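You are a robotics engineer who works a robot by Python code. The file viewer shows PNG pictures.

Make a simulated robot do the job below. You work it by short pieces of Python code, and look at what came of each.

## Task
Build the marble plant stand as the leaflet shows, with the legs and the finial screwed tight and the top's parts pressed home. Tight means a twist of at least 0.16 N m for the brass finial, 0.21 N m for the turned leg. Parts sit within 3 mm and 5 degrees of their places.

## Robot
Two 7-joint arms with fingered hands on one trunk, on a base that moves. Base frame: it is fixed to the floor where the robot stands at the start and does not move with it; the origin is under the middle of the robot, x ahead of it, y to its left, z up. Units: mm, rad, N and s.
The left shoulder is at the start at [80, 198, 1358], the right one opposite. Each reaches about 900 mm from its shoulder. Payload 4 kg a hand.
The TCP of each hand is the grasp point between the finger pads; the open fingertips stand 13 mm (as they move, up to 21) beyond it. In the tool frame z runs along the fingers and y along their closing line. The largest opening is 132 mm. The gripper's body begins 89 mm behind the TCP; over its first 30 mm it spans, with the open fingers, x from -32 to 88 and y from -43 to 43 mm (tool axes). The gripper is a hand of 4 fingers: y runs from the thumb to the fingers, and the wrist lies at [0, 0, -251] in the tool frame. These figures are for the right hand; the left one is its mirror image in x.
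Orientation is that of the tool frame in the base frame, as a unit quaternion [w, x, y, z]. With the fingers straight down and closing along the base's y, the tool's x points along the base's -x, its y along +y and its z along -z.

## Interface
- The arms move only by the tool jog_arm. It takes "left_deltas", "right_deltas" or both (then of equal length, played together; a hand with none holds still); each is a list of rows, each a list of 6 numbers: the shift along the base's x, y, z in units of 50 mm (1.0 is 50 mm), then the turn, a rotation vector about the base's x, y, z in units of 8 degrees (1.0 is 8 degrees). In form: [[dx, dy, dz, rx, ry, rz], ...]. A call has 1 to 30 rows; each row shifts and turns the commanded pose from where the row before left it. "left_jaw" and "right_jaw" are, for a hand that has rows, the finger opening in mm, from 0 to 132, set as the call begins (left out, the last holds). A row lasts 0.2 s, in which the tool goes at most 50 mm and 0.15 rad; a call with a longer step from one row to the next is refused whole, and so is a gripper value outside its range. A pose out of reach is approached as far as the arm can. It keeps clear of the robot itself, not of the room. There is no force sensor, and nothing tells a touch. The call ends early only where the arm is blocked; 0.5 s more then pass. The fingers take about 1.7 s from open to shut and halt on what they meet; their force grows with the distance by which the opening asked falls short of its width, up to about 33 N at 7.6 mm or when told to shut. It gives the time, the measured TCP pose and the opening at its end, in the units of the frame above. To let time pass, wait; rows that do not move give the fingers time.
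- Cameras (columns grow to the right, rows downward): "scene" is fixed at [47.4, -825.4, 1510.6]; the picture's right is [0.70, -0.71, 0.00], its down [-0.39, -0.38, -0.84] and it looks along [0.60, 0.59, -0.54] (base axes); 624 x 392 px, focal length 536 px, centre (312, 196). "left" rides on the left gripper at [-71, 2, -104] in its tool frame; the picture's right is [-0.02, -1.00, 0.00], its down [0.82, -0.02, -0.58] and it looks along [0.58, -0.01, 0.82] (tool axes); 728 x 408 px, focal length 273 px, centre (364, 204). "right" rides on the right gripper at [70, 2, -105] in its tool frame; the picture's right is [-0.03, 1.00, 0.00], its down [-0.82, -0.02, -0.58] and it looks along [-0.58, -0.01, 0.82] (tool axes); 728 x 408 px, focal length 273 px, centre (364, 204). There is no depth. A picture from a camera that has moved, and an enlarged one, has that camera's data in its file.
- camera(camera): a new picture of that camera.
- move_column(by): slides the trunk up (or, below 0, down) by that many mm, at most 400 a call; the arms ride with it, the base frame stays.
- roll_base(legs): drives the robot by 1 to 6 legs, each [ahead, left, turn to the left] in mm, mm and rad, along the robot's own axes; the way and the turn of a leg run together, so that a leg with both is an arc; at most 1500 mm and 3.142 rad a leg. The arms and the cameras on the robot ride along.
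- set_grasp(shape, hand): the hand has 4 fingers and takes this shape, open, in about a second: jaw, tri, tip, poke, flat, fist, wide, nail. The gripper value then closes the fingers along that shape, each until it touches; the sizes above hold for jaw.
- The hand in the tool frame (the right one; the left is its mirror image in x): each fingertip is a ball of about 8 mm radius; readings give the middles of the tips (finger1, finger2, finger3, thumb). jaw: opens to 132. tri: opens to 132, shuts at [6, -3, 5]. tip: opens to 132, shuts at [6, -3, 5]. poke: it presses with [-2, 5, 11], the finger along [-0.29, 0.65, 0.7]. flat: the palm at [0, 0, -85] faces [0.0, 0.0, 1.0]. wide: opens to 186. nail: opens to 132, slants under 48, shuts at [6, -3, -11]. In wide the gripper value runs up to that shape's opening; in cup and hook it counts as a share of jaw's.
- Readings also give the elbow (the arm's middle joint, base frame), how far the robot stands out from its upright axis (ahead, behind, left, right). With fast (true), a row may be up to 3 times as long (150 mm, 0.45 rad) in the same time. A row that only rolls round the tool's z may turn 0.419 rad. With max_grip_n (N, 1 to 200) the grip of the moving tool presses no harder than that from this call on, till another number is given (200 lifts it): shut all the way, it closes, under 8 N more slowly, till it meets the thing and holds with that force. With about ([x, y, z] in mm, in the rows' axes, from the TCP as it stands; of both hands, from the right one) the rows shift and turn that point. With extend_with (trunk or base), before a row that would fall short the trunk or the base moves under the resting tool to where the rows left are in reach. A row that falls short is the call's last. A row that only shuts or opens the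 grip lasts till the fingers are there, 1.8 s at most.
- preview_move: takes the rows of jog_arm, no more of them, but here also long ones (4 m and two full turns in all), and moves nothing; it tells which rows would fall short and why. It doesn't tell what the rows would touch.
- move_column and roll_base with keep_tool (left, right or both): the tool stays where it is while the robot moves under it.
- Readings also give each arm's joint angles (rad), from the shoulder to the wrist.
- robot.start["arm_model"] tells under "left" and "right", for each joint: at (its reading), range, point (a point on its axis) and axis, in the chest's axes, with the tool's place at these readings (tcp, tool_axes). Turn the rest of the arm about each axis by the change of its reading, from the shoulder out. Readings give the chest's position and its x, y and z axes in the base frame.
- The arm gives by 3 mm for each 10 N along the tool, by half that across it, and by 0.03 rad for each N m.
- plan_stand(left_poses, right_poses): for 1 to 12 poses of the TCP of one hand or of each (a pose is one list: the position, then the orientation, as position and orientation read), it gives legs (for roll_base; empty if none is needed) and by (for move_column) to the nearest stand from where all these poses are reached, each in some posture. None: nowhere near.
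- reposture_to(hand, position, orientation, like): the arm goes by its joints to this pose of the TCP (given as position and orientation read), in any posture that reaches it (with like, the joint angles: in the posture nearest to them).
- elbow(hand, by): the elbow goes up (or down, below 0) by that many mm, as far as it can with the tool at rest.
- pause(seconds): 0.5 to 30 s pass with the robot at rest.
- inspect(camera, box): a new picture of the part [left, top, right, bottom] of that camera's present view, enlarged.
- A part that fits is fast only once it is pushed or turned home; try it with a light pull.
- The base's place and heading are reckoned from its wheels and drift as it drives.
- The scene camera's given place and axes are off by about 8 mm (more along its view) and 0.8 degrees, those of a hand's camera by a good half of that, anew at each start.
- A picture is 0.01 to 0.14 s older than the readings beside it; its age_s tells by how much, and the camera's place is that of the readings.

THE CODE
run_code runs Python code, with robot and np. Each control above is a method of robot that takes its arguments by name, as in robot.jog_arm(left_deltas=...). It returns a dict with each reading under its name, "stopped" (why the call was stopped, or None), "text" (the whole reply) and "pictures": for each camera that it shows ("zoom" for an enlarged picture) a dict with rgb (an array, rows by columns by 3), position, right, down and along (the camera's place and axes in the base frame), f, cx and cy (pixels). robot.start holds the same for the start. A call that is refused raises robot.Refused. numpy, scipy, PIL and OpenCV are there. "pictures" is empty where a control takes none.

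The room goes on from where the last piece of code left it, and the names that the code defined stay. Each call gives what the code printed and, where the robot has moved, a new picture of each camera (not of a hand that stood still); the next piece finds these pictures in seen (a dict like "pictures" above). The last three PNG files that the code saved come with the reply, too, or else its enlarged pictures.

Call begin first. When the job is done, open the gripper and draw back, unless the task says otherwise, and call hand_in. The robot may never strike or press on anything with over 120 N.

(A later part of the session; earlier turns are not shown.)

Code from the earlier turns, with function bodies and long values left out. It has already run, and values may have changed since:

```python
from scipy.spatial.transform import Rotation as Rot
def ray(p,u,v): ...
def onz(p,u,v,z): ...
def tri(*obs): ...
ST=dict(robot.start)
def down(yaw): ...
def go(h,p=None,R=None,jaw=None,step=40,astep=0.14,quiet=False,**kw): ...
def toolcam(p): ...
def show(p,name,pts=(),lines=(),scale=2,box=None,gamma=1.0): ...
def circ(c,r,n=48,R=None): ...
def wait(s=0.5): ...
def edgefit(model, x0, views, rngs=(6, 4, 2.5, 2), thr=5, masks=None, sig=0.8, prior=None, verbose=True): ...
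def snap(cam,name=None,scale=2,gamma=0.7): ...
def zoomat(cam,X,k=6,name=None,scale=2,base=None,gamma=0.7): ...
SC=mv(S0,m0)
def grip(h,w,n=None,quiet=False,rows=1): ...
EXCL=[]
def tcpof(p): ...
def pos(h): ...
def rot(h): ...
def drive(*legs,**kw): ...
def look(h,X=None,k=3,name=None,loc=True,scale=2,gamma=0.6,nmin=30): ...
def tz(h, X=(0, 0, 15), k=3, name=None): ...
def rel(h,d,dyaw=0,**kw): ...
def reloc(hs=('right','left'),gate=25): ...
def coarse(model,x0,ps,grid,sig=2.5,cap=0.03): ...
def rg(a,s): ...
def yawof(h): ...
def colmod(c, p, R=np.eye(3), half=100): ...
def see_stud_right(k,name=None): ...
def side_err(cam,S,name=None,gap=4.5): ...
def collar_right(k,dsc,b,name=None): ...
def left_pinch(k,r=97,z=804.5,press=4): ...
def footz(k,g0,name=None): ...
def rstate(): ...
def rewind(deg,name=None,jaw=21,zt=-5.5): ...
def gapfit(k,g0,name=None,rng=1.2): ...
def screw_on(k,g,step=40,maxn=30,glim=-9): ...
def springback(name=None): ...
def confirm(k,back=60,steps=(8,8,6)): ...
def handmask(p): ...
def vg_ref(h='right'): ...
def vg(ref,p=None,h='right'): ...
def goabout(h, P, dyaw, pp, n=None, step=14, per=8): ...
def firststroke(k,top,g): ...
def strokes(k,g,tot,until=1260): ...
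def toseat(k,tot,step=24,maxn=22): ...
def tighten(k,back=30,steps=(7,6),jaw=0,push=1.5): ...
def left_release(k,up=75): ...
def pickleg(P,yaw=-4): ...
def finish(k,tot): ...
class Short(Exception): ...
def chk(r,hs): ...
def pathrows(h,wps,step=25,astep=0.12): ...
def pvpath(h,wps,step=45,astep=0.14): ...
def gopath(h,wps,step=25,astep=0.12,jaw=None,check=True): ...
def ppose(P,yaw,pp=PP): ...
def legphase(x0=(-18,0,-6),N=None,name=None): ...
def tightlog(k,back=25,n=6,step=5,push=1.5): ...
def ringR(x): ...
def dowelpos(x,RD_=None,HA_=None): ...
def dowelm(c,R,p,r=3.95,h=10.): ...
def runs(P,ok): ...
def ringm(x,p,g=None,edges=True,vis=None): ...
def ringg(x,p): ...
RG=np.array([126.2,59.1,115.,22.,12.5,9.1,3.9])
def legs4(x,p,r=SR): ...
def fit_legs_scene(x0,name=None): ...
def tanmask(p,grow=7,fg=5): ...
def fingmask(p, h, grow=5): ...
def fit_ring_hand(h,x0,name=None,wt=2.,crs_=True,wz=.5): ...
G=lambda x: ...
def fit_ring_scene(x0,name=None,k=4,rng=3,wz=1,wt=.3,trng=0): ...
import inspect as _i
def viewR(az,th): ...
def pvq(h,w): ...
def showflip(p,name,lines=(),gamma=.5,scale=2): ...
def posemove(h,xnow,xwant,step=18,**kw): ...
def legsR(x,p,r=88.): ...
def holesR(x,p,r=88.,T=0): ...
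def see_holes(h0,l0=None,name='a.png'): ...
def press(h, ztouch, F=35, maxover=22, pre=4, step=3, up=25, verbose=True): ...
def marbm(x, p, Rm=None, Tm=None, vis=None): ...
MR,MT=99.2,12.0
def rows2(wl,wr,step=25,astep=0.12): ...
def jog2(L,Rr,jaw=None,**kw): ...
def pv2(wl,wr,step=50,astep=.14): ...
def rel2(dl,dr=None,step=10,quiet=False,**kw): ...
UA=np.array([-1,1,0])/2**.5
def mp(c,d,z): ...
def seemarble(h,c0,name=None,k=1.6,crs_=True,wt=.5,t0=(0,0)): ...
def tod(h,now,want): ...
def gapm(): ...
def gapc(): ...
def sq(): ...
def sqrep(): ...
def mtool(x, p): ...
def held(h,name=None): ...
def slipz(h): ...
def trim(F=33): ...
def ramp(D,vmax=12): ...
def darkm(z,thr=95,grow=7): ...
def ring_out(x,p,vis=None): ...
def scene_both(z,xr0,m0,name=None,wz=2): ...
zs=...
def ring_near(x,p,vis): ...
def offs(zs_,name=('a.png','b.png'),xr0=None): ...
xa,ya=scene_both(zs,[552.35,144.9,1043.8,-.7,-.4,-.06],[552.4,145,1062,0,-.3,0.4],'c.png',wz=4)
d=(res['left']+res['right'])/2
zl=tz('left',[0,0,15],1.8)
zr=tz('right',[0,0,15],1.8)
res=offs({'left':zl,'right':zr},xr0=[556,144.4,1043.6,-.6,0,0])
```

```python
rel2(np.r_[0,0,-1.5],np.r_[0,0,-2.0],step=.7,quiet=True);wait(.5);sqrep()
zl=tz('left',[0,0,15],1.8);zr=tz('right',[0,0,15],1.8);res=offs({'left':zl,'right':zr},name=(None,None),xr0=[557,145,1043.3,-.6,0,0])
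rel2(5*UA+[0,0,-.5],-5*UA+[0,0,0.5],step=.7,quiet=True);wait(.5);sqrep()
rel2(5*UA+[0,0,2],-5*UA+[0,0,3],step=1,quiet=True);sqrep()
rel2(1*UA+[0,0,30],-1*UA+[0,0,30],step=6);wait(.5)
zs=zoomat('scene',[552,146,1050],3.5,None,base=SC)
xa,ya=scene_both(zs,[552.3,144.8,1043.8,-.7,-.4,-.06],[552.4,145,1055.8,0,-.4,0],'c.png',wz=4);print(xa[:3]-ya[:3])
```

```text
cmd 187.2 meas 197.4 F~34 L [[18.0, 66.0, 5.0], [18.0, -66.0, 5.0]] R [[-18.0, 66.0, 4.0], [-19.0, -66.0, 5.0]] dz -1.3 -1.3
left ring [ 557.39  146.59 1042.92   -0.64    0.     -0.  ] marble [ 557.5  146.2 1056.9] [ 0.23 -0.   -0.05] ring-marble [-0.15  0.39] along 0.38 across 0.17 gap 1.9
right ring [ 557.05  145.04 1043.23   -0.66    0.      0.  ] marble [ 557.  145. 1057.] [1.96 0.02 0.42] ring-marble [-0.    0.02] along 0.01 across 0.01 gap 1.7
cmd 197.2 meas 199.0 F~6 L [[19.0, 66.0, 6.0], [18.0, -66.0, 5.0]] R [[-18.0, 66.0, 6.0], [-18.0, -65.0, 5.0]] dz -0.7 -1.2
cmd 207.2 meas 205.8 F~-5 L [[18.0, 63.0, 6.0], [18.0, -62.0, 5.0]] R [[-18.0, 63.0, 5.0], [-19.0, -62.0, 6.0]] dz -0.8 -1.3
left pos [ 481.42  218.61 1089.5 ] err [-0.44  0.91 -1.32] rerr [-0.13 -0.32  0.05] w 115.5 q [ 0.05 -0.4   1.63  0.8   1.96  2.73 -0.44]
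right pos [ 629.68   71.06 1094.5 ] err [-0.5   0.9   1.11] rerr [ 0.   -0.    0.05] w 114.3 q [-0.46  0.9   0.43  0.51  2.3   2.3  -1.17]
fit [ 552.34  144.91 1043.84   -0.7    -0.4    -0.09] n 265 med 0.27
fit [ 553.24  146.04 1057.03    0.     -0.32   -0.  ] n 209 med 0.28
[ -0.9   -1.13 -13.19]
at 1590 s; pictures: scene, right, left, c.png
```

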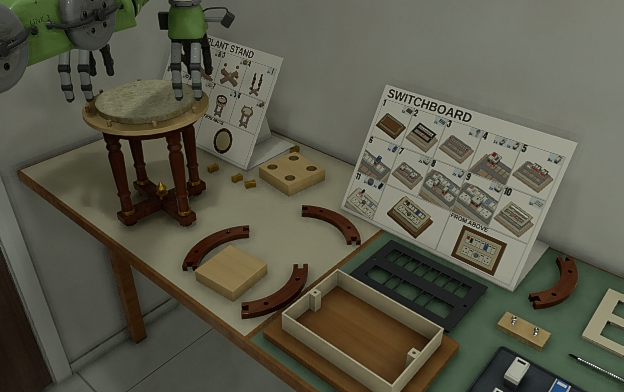

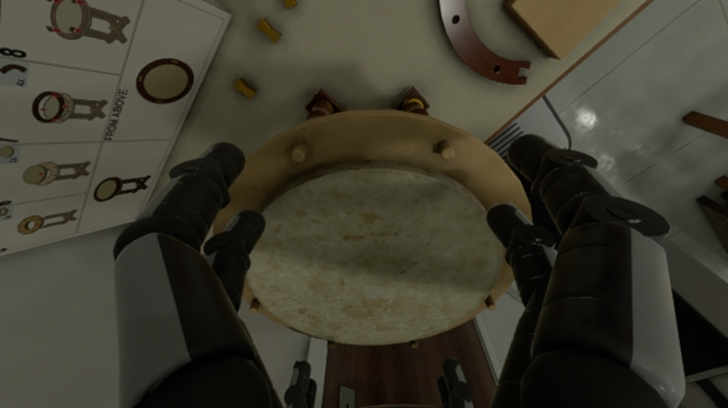

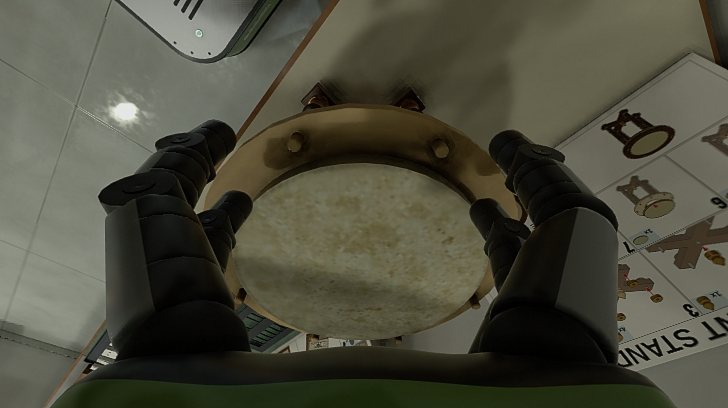

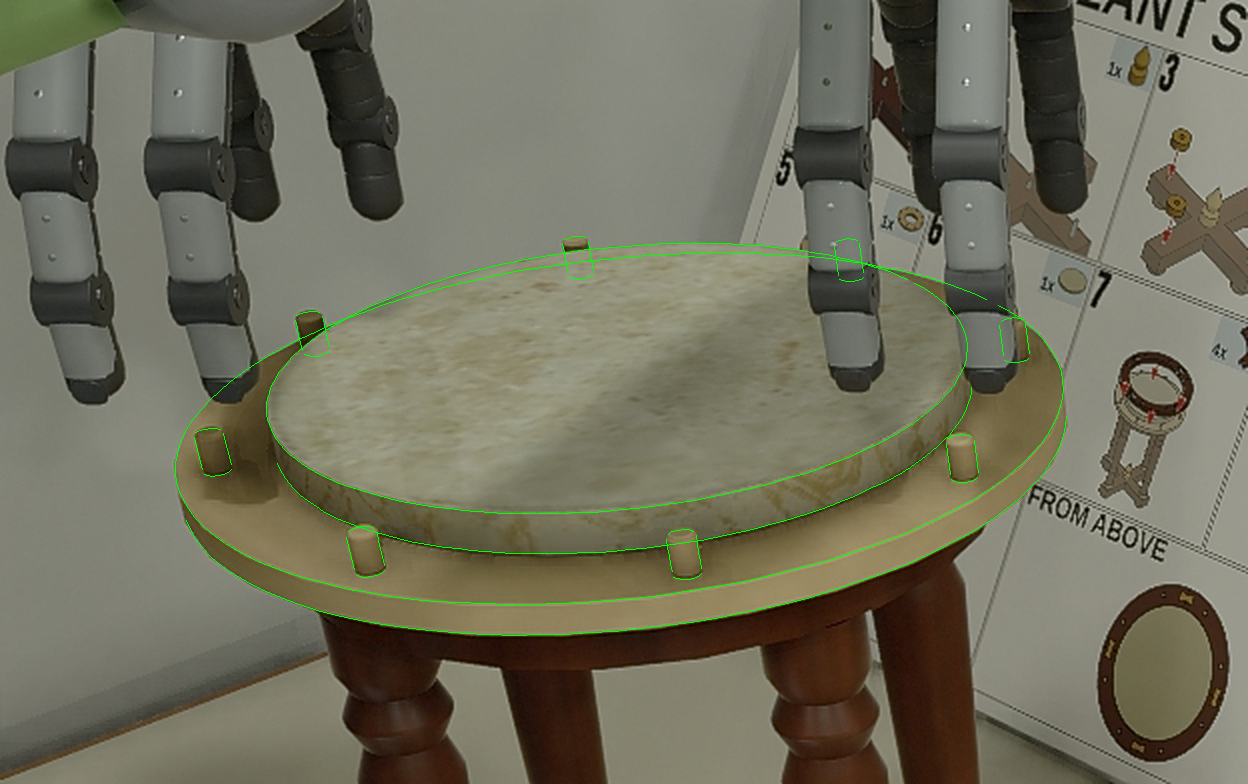

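```python
def top_both(h,name=None,k=1.5):
    z=zoomat(h,[555,145,1050],k);mk=fingmask(z,h,3)
    x0=np.array([557,145.5,1043.3,-.65,0,0])
    def m(x,p):
        R=ringR(x);D=dowelpos(x,RG[2],RG[3]);D0=dowelpos(x0,RG[2],RG[3]);o=np.argsort(np.linalg.norm(D0-p['position'],axis=1));out=[]
        for j,i in enumerate(o):
            dm=dowelm(D[i],R,p,h=RG[4],r=RG[6])
            out+=dm if j<4 else [dm[3]]
        return out
    x=coarse(m,x0,[z],{0:rg(4,1),1:rg(4,1),2:rg(2,1)},sig=1.2)
    x=edgefit(m,x,[z],rngs=(3,2,2),thr=1.5,masks=[mk],prior=lambda x:x[4:6]*.5)
    y0=np.r_[x[:2],x[2]+13.8,0,x[4:6]];mm_=lambda y,p:marbm(y,p,vis=y0)
    y=edgefit(mm_,y0,[z],rngs=(4,3,2),thr=1.5,masks=[mk],prior=lambda y:np.r_[y[3]*50,(y[4:6]-x[4:6])*5])
    print(h,'marble-ring',(y[:3]-x[:3]).round(2))
    if name: show(z,name,lines=m(x,z)+mm_(y,z),gamma=.6)
    return x,y
top_both('right','a.png');top_both('left','b.png');
```

```text
fit [ 556.    144.95 1042.33   -0.58    0.12    0.08] n 66 med 0.18
fit [ 555.87  144.81 1056.14   -0.      0.14    0.06] n 157 med 0.24
right marble-ring [-0.13 -0.13 13.81]
fit [ 556.83  145.35 1044.15   -0.53   -0.11   -0.  ] n 66 med 0.23
fit [ 557.15  144.85 1057.74    0.     -0.09   -0.03] n 163 med 0.23
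left marble-ring [ 0.32 -0.5  13.59]
at 1590 s; pictures: a.png, b.png
```

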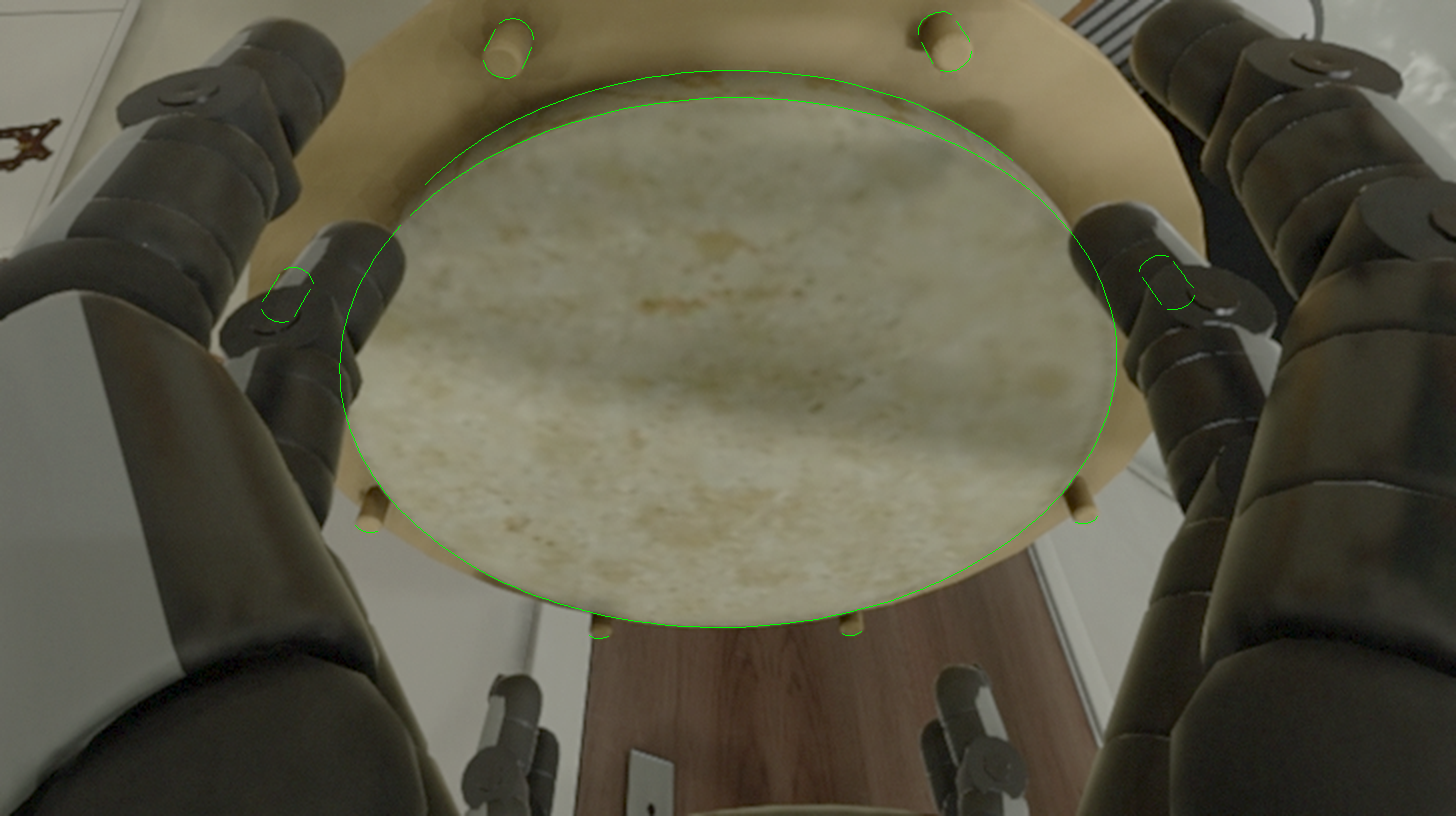

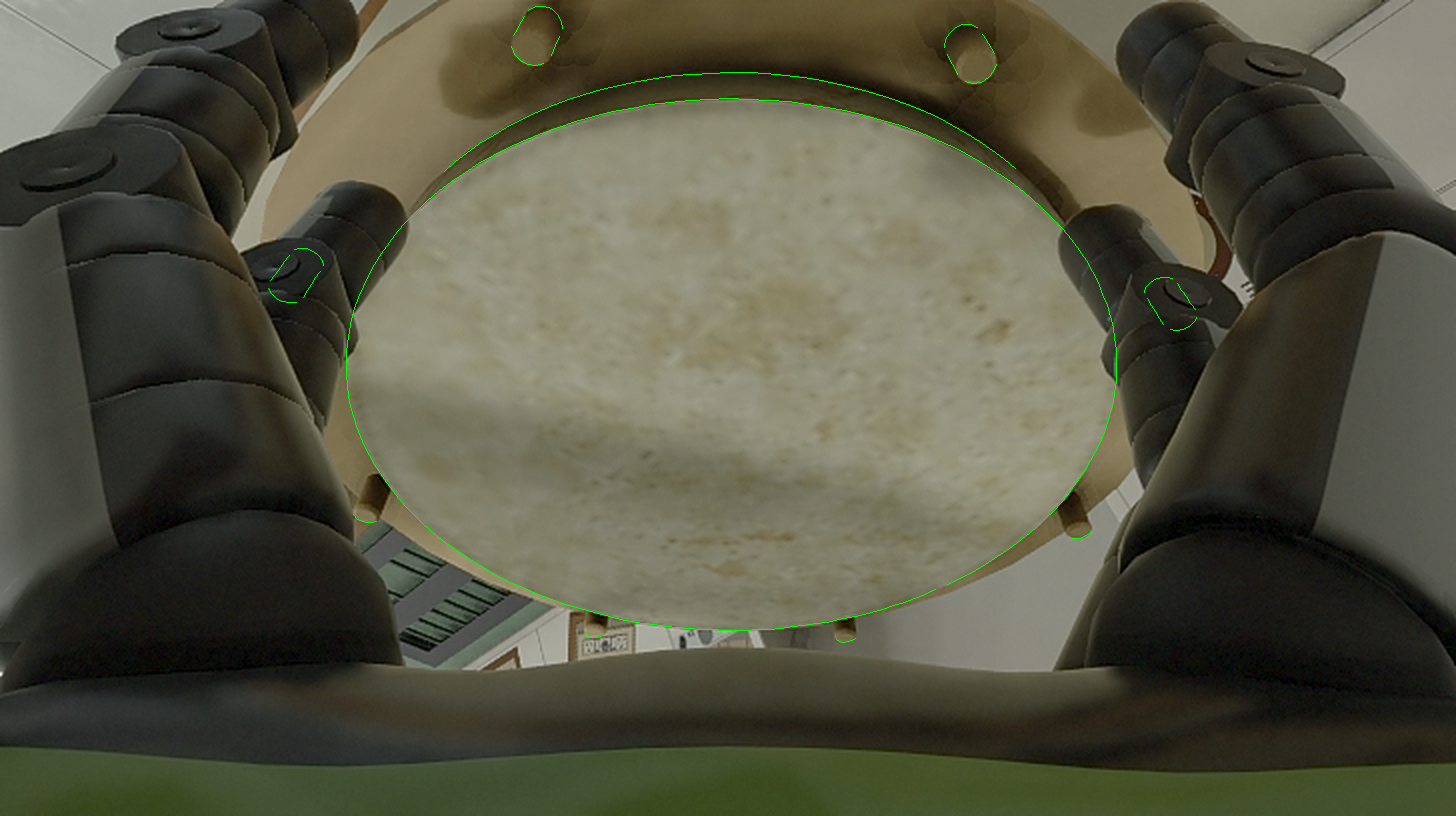

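```python
EXCL.append(((515,-154),105)) if 'EXCL' in globals() else None
print(EXCL)
gopath('left',[(np.array([520,260,1100.]),down(135)),(np.array([560,290,1130.]),down(150))],jaw=20)
gopath('right',[(np.array([600,-120,1095.]),down(110)),(np.array([560,-170,930.]),down(10))],jaw=132);wait(.5)
```

```text
[((515, -154), 105)]
every row is in reach
left pos [ 558.71  290.95 1129.5 ] err [-1.29  0.95 -0.5 ] rerr [-0.06 -0.22 -0.05] w 24.8 q [ 0.19  0.11  1.41  0.48  2.04  2.64 -0.24]
every row is in reach
right pos [ 558.07 -169.36  929.3 ] err [-1.93  0.64 -0.7 ] rerr [-0.03  0.34 -0.27] w 131.8 q [-0.06  0.29  0.3   1.21  2.32  2.27  0.64]
at 1598 s; pictures: scene, right, left
```

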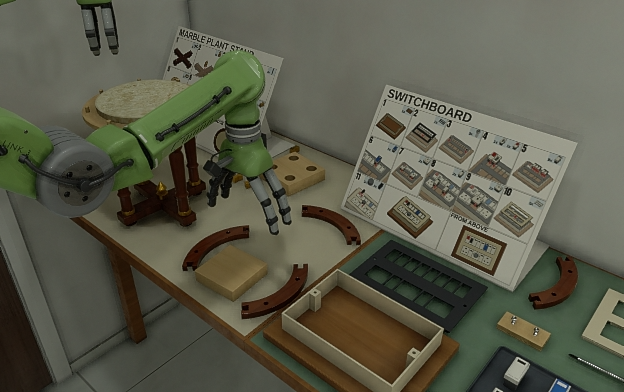

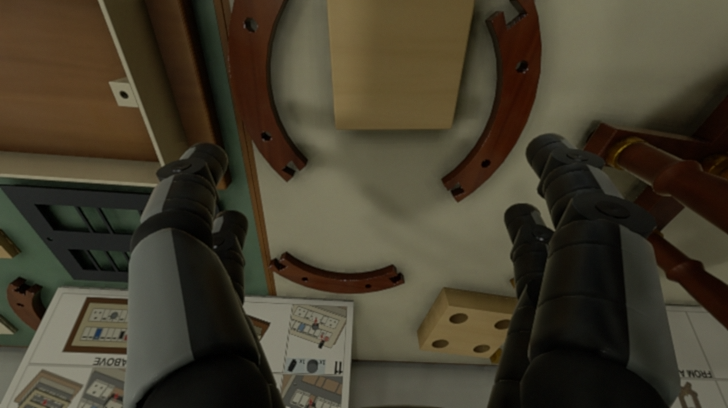

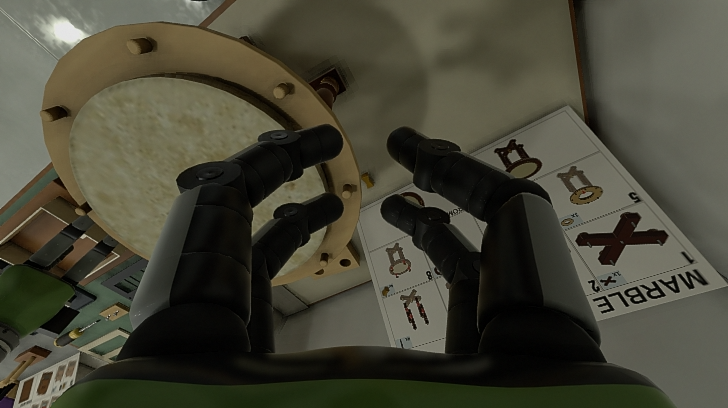

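```python
p=look('right')
def segfromholes(A,B,inside):
    A=np.array(A[:2]);B=np.array(B[:2]);m=(A+B)/2;t=(B-A)/np.linalg.norm(B-A);n=np.array([-t[1],t[0]])
    if n@(m-np.array(inside))<0:n=-n
    return np.r_[m+n*(114.5-106.6),795.0,np.degrees(np.arctan2(n[1],n[0])),0,0]
S=[segfromholes(onz(p,250,24,795),onz(p,266,137,795),[515,-154]),segfromholes(onz(p,522,66,795),onz(p,486,162,795),[515,-154]),segfromholes([787,-220.9],[789.4,-135],[515,-154])]
print(S)
go('right',[S[0][0]-35,S[0][1]-8,895],down(S[0][3]+90));wait(.5)
zA=look('right',S[0][:3],1.25,'a.png',gamma=.55)
zB=zoomat('scene',S[0][:3],6,'b.png',base=SC)
```

```text
[array([ 549.18, -271.07,  795.  ,  -85.86,    0.  ,    0.  ]), array([544.89, -43.99, 795.  ,  93.32,   0.  ,   0.  ]), array([ 796.1 , -178.17,  795.  ,   -1.6 ,    0.  ,    0.  ])]
right pos [ 513.19 -277.12  896.1 ] err [-0.99  1.95  1.1 ] rerr [-0.   -0.    0.09] w 131.8 q [0.18 0.15 0.3  1.31 2.37 2.19 0.54]
at 1600 s; pictures: scene, right, a.png, b.png
```

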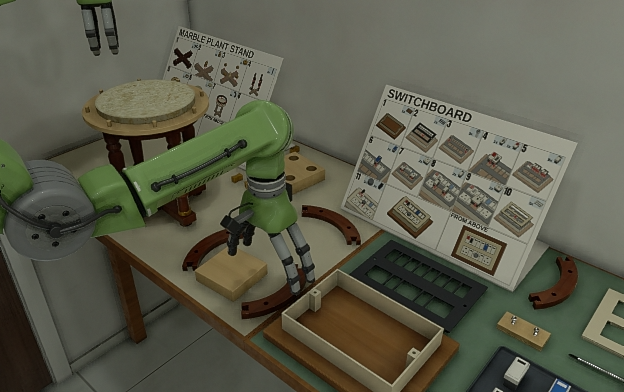

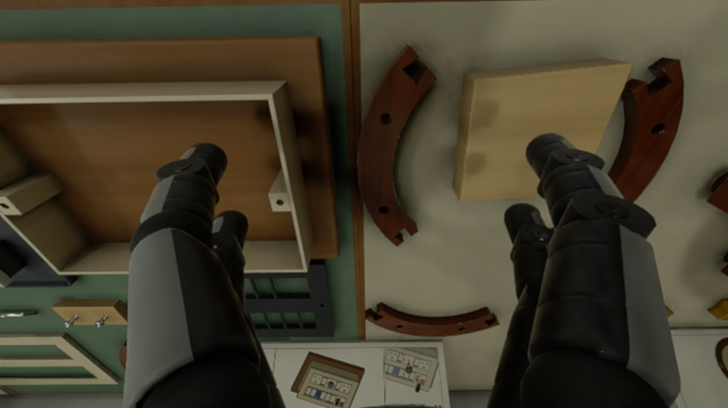

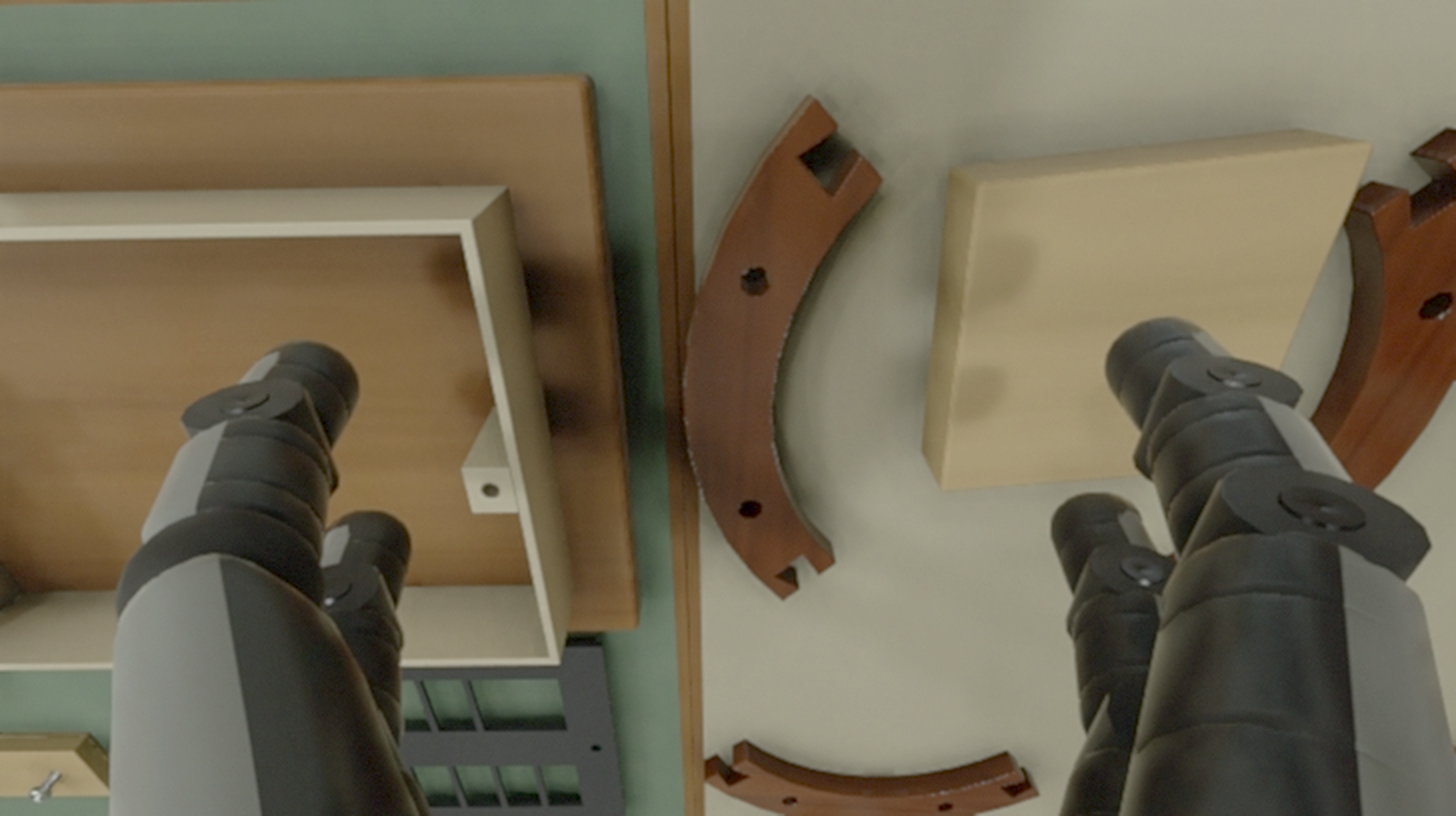

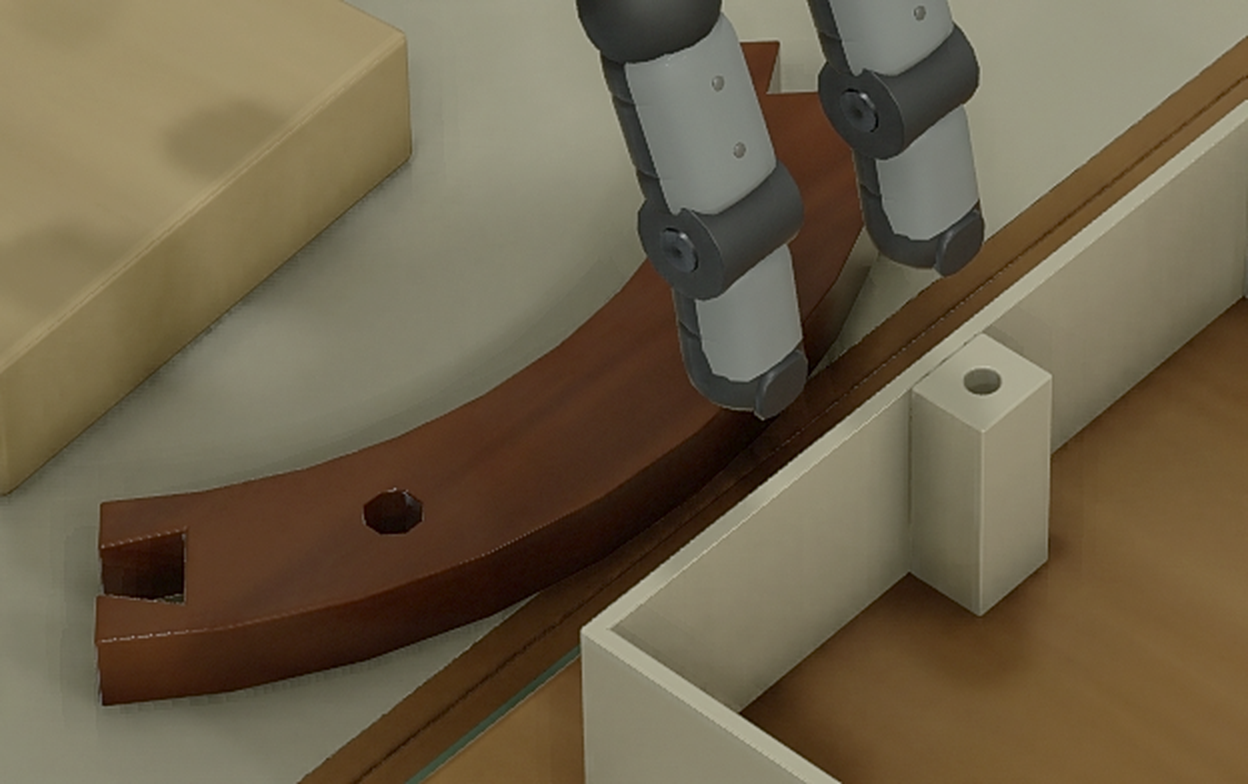

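```python
SG=np.array([100.5,129.5,0.2,115.,22.,4.2,12.,4.3,6.8,115.])  # Ri,Ro,endgap,Rhole,holeangle,rhole,notch depth,mouth,bottom,Rnotch
RS=115.
def segpts(x,g=None):
    g=SG if g is None else g;R=ringR(x);P=np.array(x[:3]);T=lambda L:P+(np.array(L,float)-[RS,0,0])@R.T
    a=np.radians(np.linspace(-44,44,45));U=np.c_[np.cos(a),np.sin(a),0*a];o={}
    o['in']=T(g[0]*U);o['out']=T(g[1]*U);o['U']=U@R.T;o['holes']=[T([g[3]*np.cos(np.radians(g[4])),s*g[3]*np.sin(np.radians(g[4])),0]) for s in(-1,1)];o['ends']=[]
    for s in(-1,1):
        r=np.array([.7071,s*.7071,0]);t=np.array([.7071,-s*.7071,0])
        V=[g[0]*r+g[2]*t,(g[9]-g[7])*r+g[2]*t,(g[9]-g[8])*r+g[6]*t,(g[9]+g[8])*r+g[6]*t,(g[9]+g[7])*r+g[2]*t,g[1]*r+g[2]*t]
        o['ends']+=[np.linspace(T(V[i])*.85+T(V[i+1])*.15,T(V[i])*.15+T(V[i+1])*.85,6) for i in range(5)]
    return o
def segm(x,p,g=None,vis=None,bottom=True):
    g=SG if g is None else g;o=segpts(x,g);R=ringR(x);ax=R@[0,0,1]
    out=[o['in'],o['out']]+[circ(c,g[5],16,R) for c in o['holes']]+o['ends']
    if bottom:
        v=segpts(vis if vis is not None else x)
        out+=runs(o['out']-14*ax,((p['position']-v['out'])*v['U']).sum(1)>25)+runs(o['in']-14*ax,((p['position']-v['in'])*v['U']).sum(1)<-25)
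    return out
zA=look('right',S[0][:3]+[-12,5,0],1.7)
x0=S[0].copy();mk=fingmask(zA,'right',3)
x=coarse(lambda x,p:segm(x,p,vis=x0),x0,[zA],{0:rg(6,1),1:rg(6,1),3:rg(2,1)},sig=1.2)
xx=edgefit(lambda x,p:segm(x[:6],p,x[6:],vis=x0),np.r_[x,SG],[zA],rngs=(5,4,3,2),thr=1.5,masks=[mk],prior=lambda x:np.r_[(x[2]-795)*.2,x[4:6]*5,(x[9]-115)*20,(x[10]-22)*40])
show(zA,'a.png',lines=segm(xx[:6],zA,xx[6:]),gamma=.5)
```

```text
fit [ 549.36 -271.08  794.28  -86.09   -0.91    0.02  100.05  129.52    0.38  115.     22.      4.44   13.1     4.81    7.49  114.93] n 203 med 0.25
at 1600 s; pictures: a.png
```

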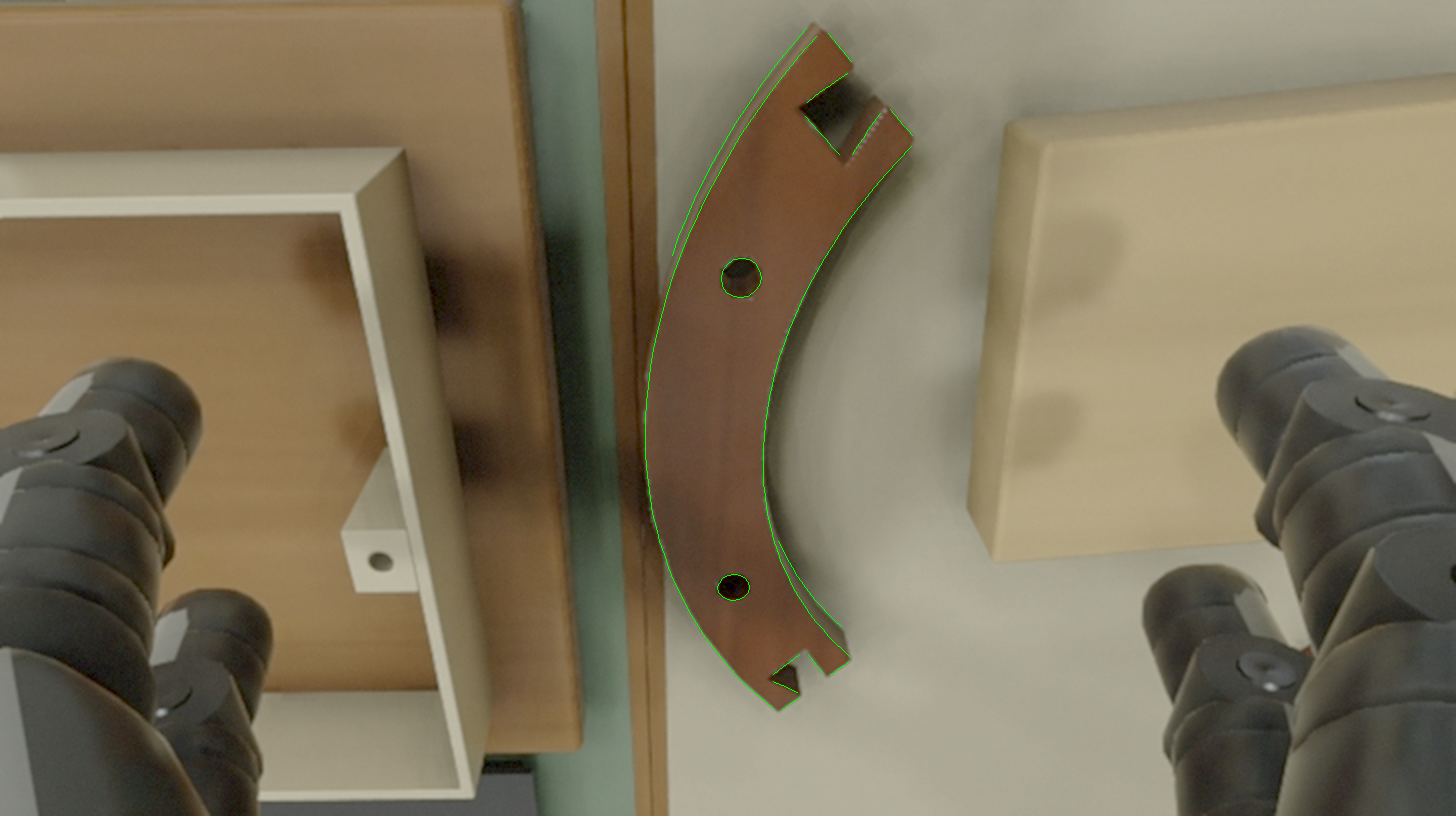

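```python
SG=xx[6:].copy();SG[3]=115;SG[9]=115;S[0]=np.r_[xx[:2],794.6,xx[3],0,0]
pB=look('right')
A=tri((SC,281.5,313.5),(pB,271,95));B=tri((SC,339,269),(pB,310,272));print(A,B)
for uv in [(271,95),(310,272)]: print(onz(pB,*uv,839.5))
grip('right',38);wait(1.2)
p=snap('right');show(p,'a.png',gamma=.5)
z=zoomat('scene',pos('right')+[0,0,40],5,'b.png',base=SC)
```

```text
(array([ 480.67, -335.75,  839.58]), array([0.24, 0.24])) (array([ 636.39, -325.42,  834.14]), array([0.83, 0.83]))
[ 480.92 -335.88  839.5 ]
[ 628.86 -324.15  839.5 ]
right w 37.1 [[18.0, 25.7, 4.6], [-17.3, 25.2, 5.2], [-17.7, -25.9, 4.9], [17.5, -26.7, 5.1]]
at 1603 s; pictures: scene, right, a.png, b.png
```

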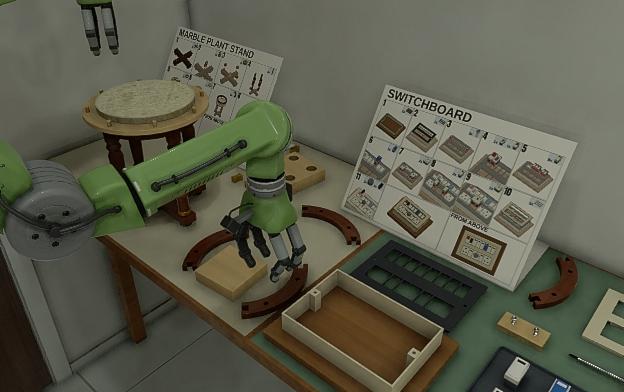

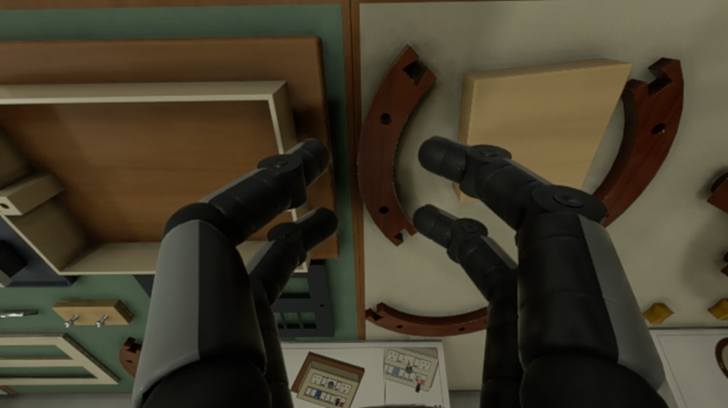

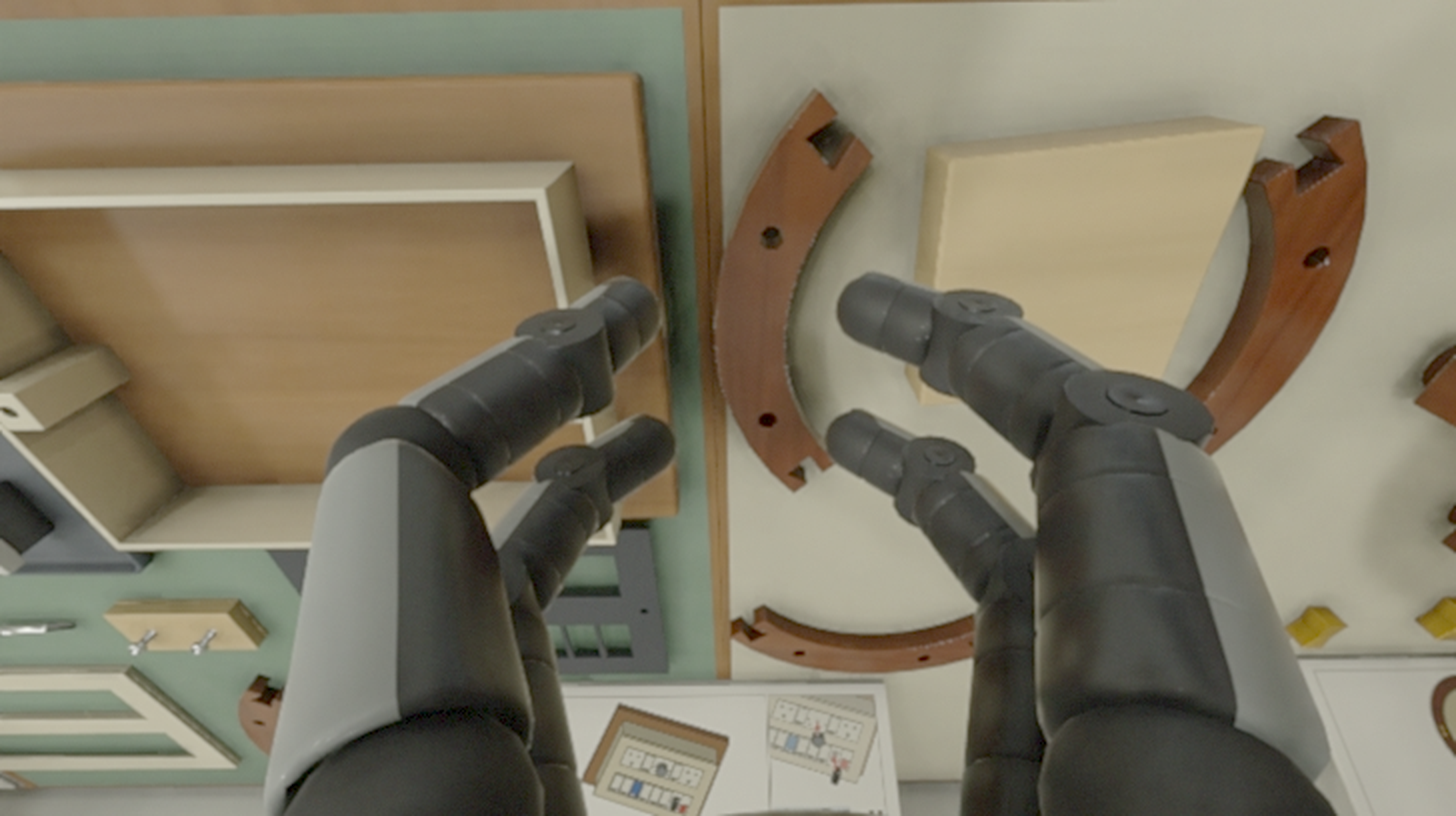

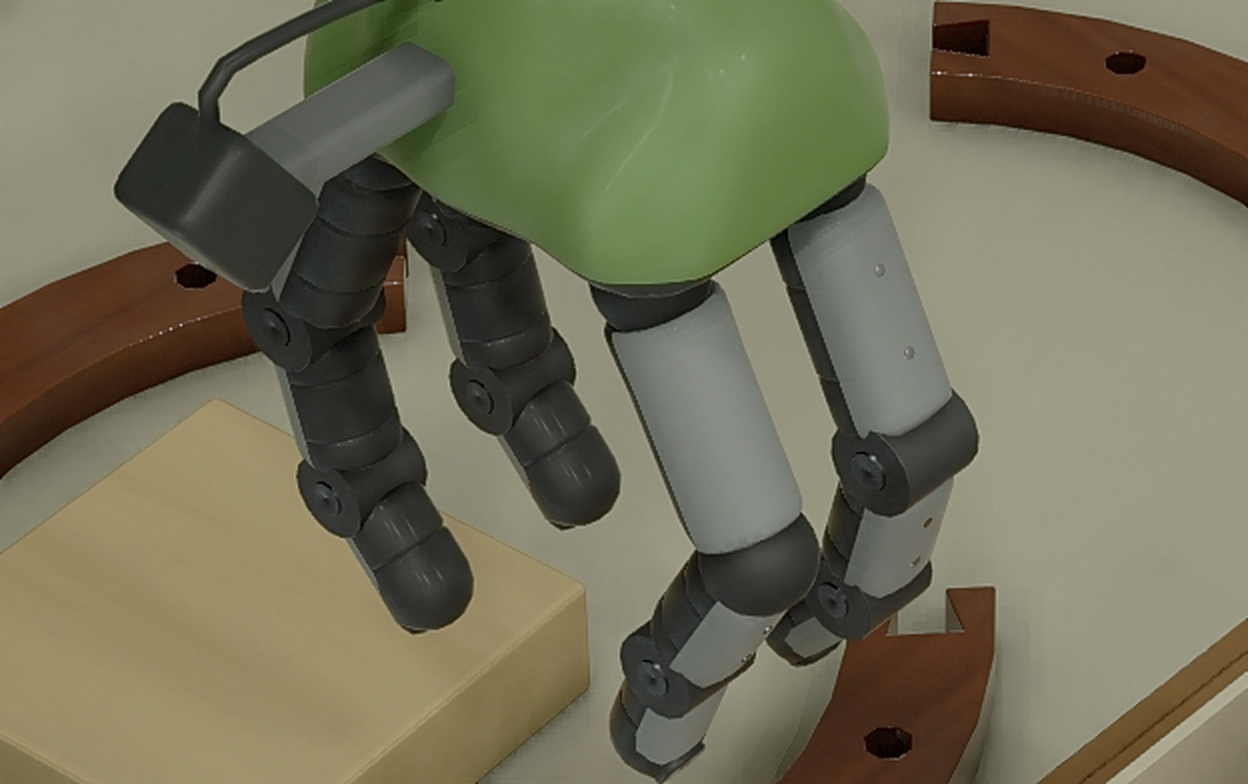

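```python
t=toolcam(p)
def onx(t,u,v,x):
    d=ray(t,u,v);d=d[1] if isinstance(d,tuple) else d
    return t['position']+d*(x-t['position'][0])/d[0]
for uv,xx_ in (((978,304),27),((1137,398),28),((1212,420),28),((1022,310),27),((558,327),27)):
    print(onx(t,uv[0]/2,uv[1]/2,xx_).round(1))
```

```text
[ 27.   41.7 -11.4]
[ 28.   50.5 -44.2]
[ 28.   56.8 -49.5]
[ 27.   48.5 -14.4]
[ 27.  -35.4 -16.5]
at 1603 s; pictures: none, as the robot has not moved
```

```python
print(ST['left_elbow'],ST['stands out'])
blk=[tri((SC,195.5,270.5),(pB,473,78)),tri((SC,232.5,291),(pB,473,78))]
print([onz(pB,u,v,809.5).round(1) for u,v in[(473,78),(631,63),(460,201)]])
go('right',[520,-230,930],down(3.3));drive([40,150,0]);reloc(('right',))
go('right',[S[1][0]-30,S[1][1]-12,890],down(3.3),jaw=70);wait(.8)
def fitseg(h,x0,name=None,k=1.6,rng=6,wz=.3,wt=3,loc=False,ctr=None,mask=None):
    z=look(h,np.array(x0[:3]) if ctr is None else ctr,k,None,loc=loc);mk=fingmask(z,h,3);x0=np.array(x0,float);m=lambda x,p:segm(x,p,vis=x0)
    x=coarse(m,x0,[z],{0:rg(rng,1),1:rg(rng,1),3:rg(2,1)},sig=1.2)
    x=edgefit(m,x,[z],rngs=(4,3,2,2),thr=1.5,masks=[mk],prior=lambda x:np.r_[(x[2]-x0[2])*wz,(x[4:6]-x0[4:6])*wt])
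    if name: show(z,name,lines=m(x,z),gamma=.5)
    return x,z
S[1],z=fitseg('right',S[1],'a.png',k=1.3,loc=True)
```

```text
[270.4, 236.0, 1289.1] [611.0, 275.0, 357.0, 343.0]
[array([ 472.1, -213.3,  809.5]), array([ 459. , -116.5,  809.5]), array([ 568.1, -197.7,  809.5])]
right pos [ 520.2  -227.88  930.3 ] err [0.2  2.12 0.3 ] rerr [-0.24  0.22  0.01] w 38.0 q [0.06 0.13 0.37 1.35 2.26 2.35 0.57]
None [45.6, 146.9, -0.009] [49.3, 150.0, 1427.7] [611.0, 275.0, 357.0, 292.0]
locate [-2.44  0.12 -0.37  0.32  0.33  0.4 ] inl 55 / 71
OD 0.346840206878767 [-4.18 -0.92  0.  ]
right pos [515.67 -56.78 889.5 ] err [ 0.77 -0.78 -0.5 ] rerr [-0.12  0.23  0.03] w 69.7 q [0.02 0.01 0.32 1.46 2.34 2.24 0.7 ]
fit [547.16 -43.17 793.37  93.36   0.02   0.02] n 195 med 0.26
at 1609 s; pictures: scene, right, left, a.png
```

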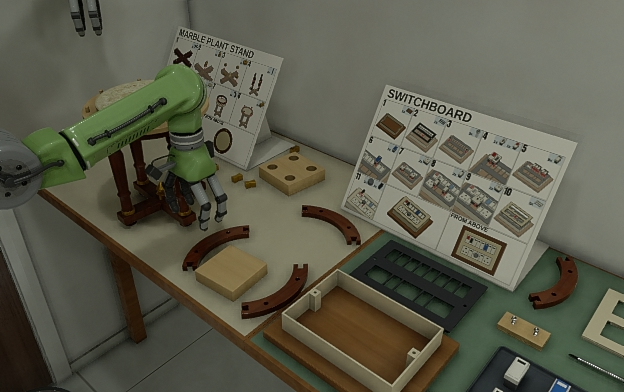

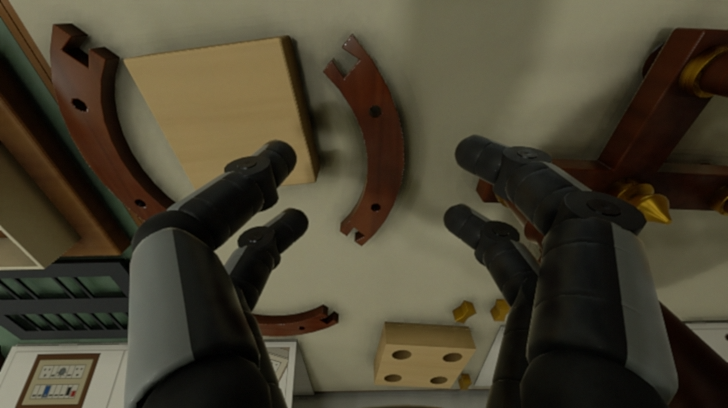

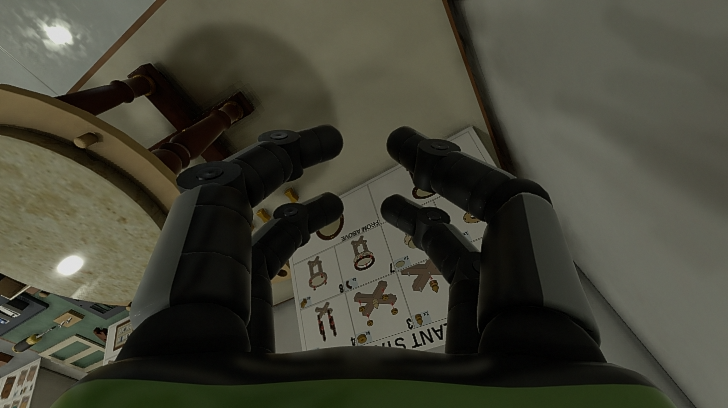

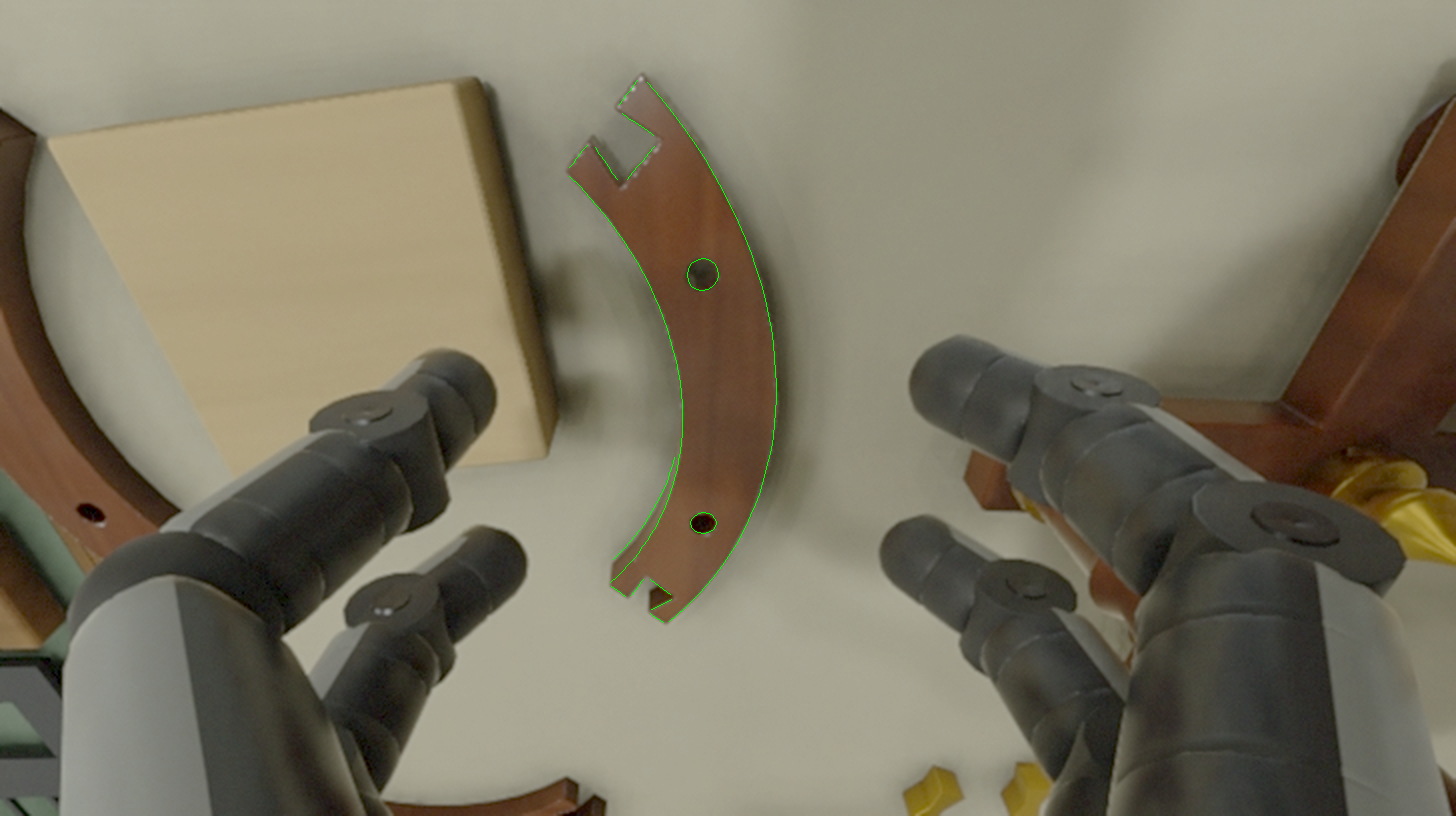

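```python
def segrel(x,z):
    tp,tR=tcpof(z);c=tR.inv().apply(np.array(x[:3])-tp);Rr=tR.inv().as_matrix()@ringR(x)
    return c,Rr
def segalign(h,x0,zt,name=None,sgn=None,step=4,k=1.5,move=True,rng=4):
    x,z=fitseg(h,x0,name,k=k,rng=rng,ctr=np.array(x0[:3])+rot(h).apply([(15 if h=='right' else -15),0,0]));tp,tR=tcpof(z);c,Rr=segrel(x,z)
    s=np.sign(Rr[1,0]);dy=((x[3]-90*s-yawof(tR))+180)%360-180
    want=np.array([0,1.7*s,zt]);print('seg in tool',c.round(2),'dyaw %.2f'%dy,'s',s)
    if move:
        Rn=Rot.from_euler('z',dy,degrees=True)
        rel(h,np.array(x[:3])-(Rn*tR).apply(want)-tp,dy,step=step,quiet=True);wait(.5)
    return x
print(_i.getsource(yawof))
go('right',[S[1][0],S[1][1]-1.7,835],down(3.3),jaw=39,step=15);wait(.7)
x=segalign('right',S[1],17,step=6)
x=segalign('right',x,3.2,step=3)
x=segalign('right',x,3.2,'a.png',move=False)
```

```text
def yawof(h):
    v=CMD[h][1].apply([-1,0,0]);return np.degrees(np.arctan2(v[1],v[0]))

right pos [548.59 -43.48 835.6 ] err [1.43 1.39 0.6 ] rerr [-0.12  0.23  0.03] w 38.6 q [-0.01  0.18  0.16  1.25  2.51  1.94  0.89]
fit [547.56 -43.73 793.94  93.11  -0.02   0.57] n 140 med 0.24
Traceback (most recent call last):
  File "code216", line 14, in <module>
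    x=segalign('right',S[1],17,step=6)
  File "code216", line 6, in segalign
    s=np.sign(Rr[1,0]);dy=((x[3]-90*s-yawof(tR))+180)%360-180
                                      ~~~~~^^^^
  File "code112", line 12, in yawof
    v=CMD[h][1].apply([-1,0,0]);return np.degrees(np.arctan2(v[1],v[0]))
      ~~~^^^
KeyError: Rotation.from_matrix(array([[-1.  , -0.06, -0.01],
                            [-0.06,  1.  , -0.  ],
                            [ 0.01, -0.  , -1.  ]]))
at 1611 s; pictures: scene, right, 2215_zoom.png
```

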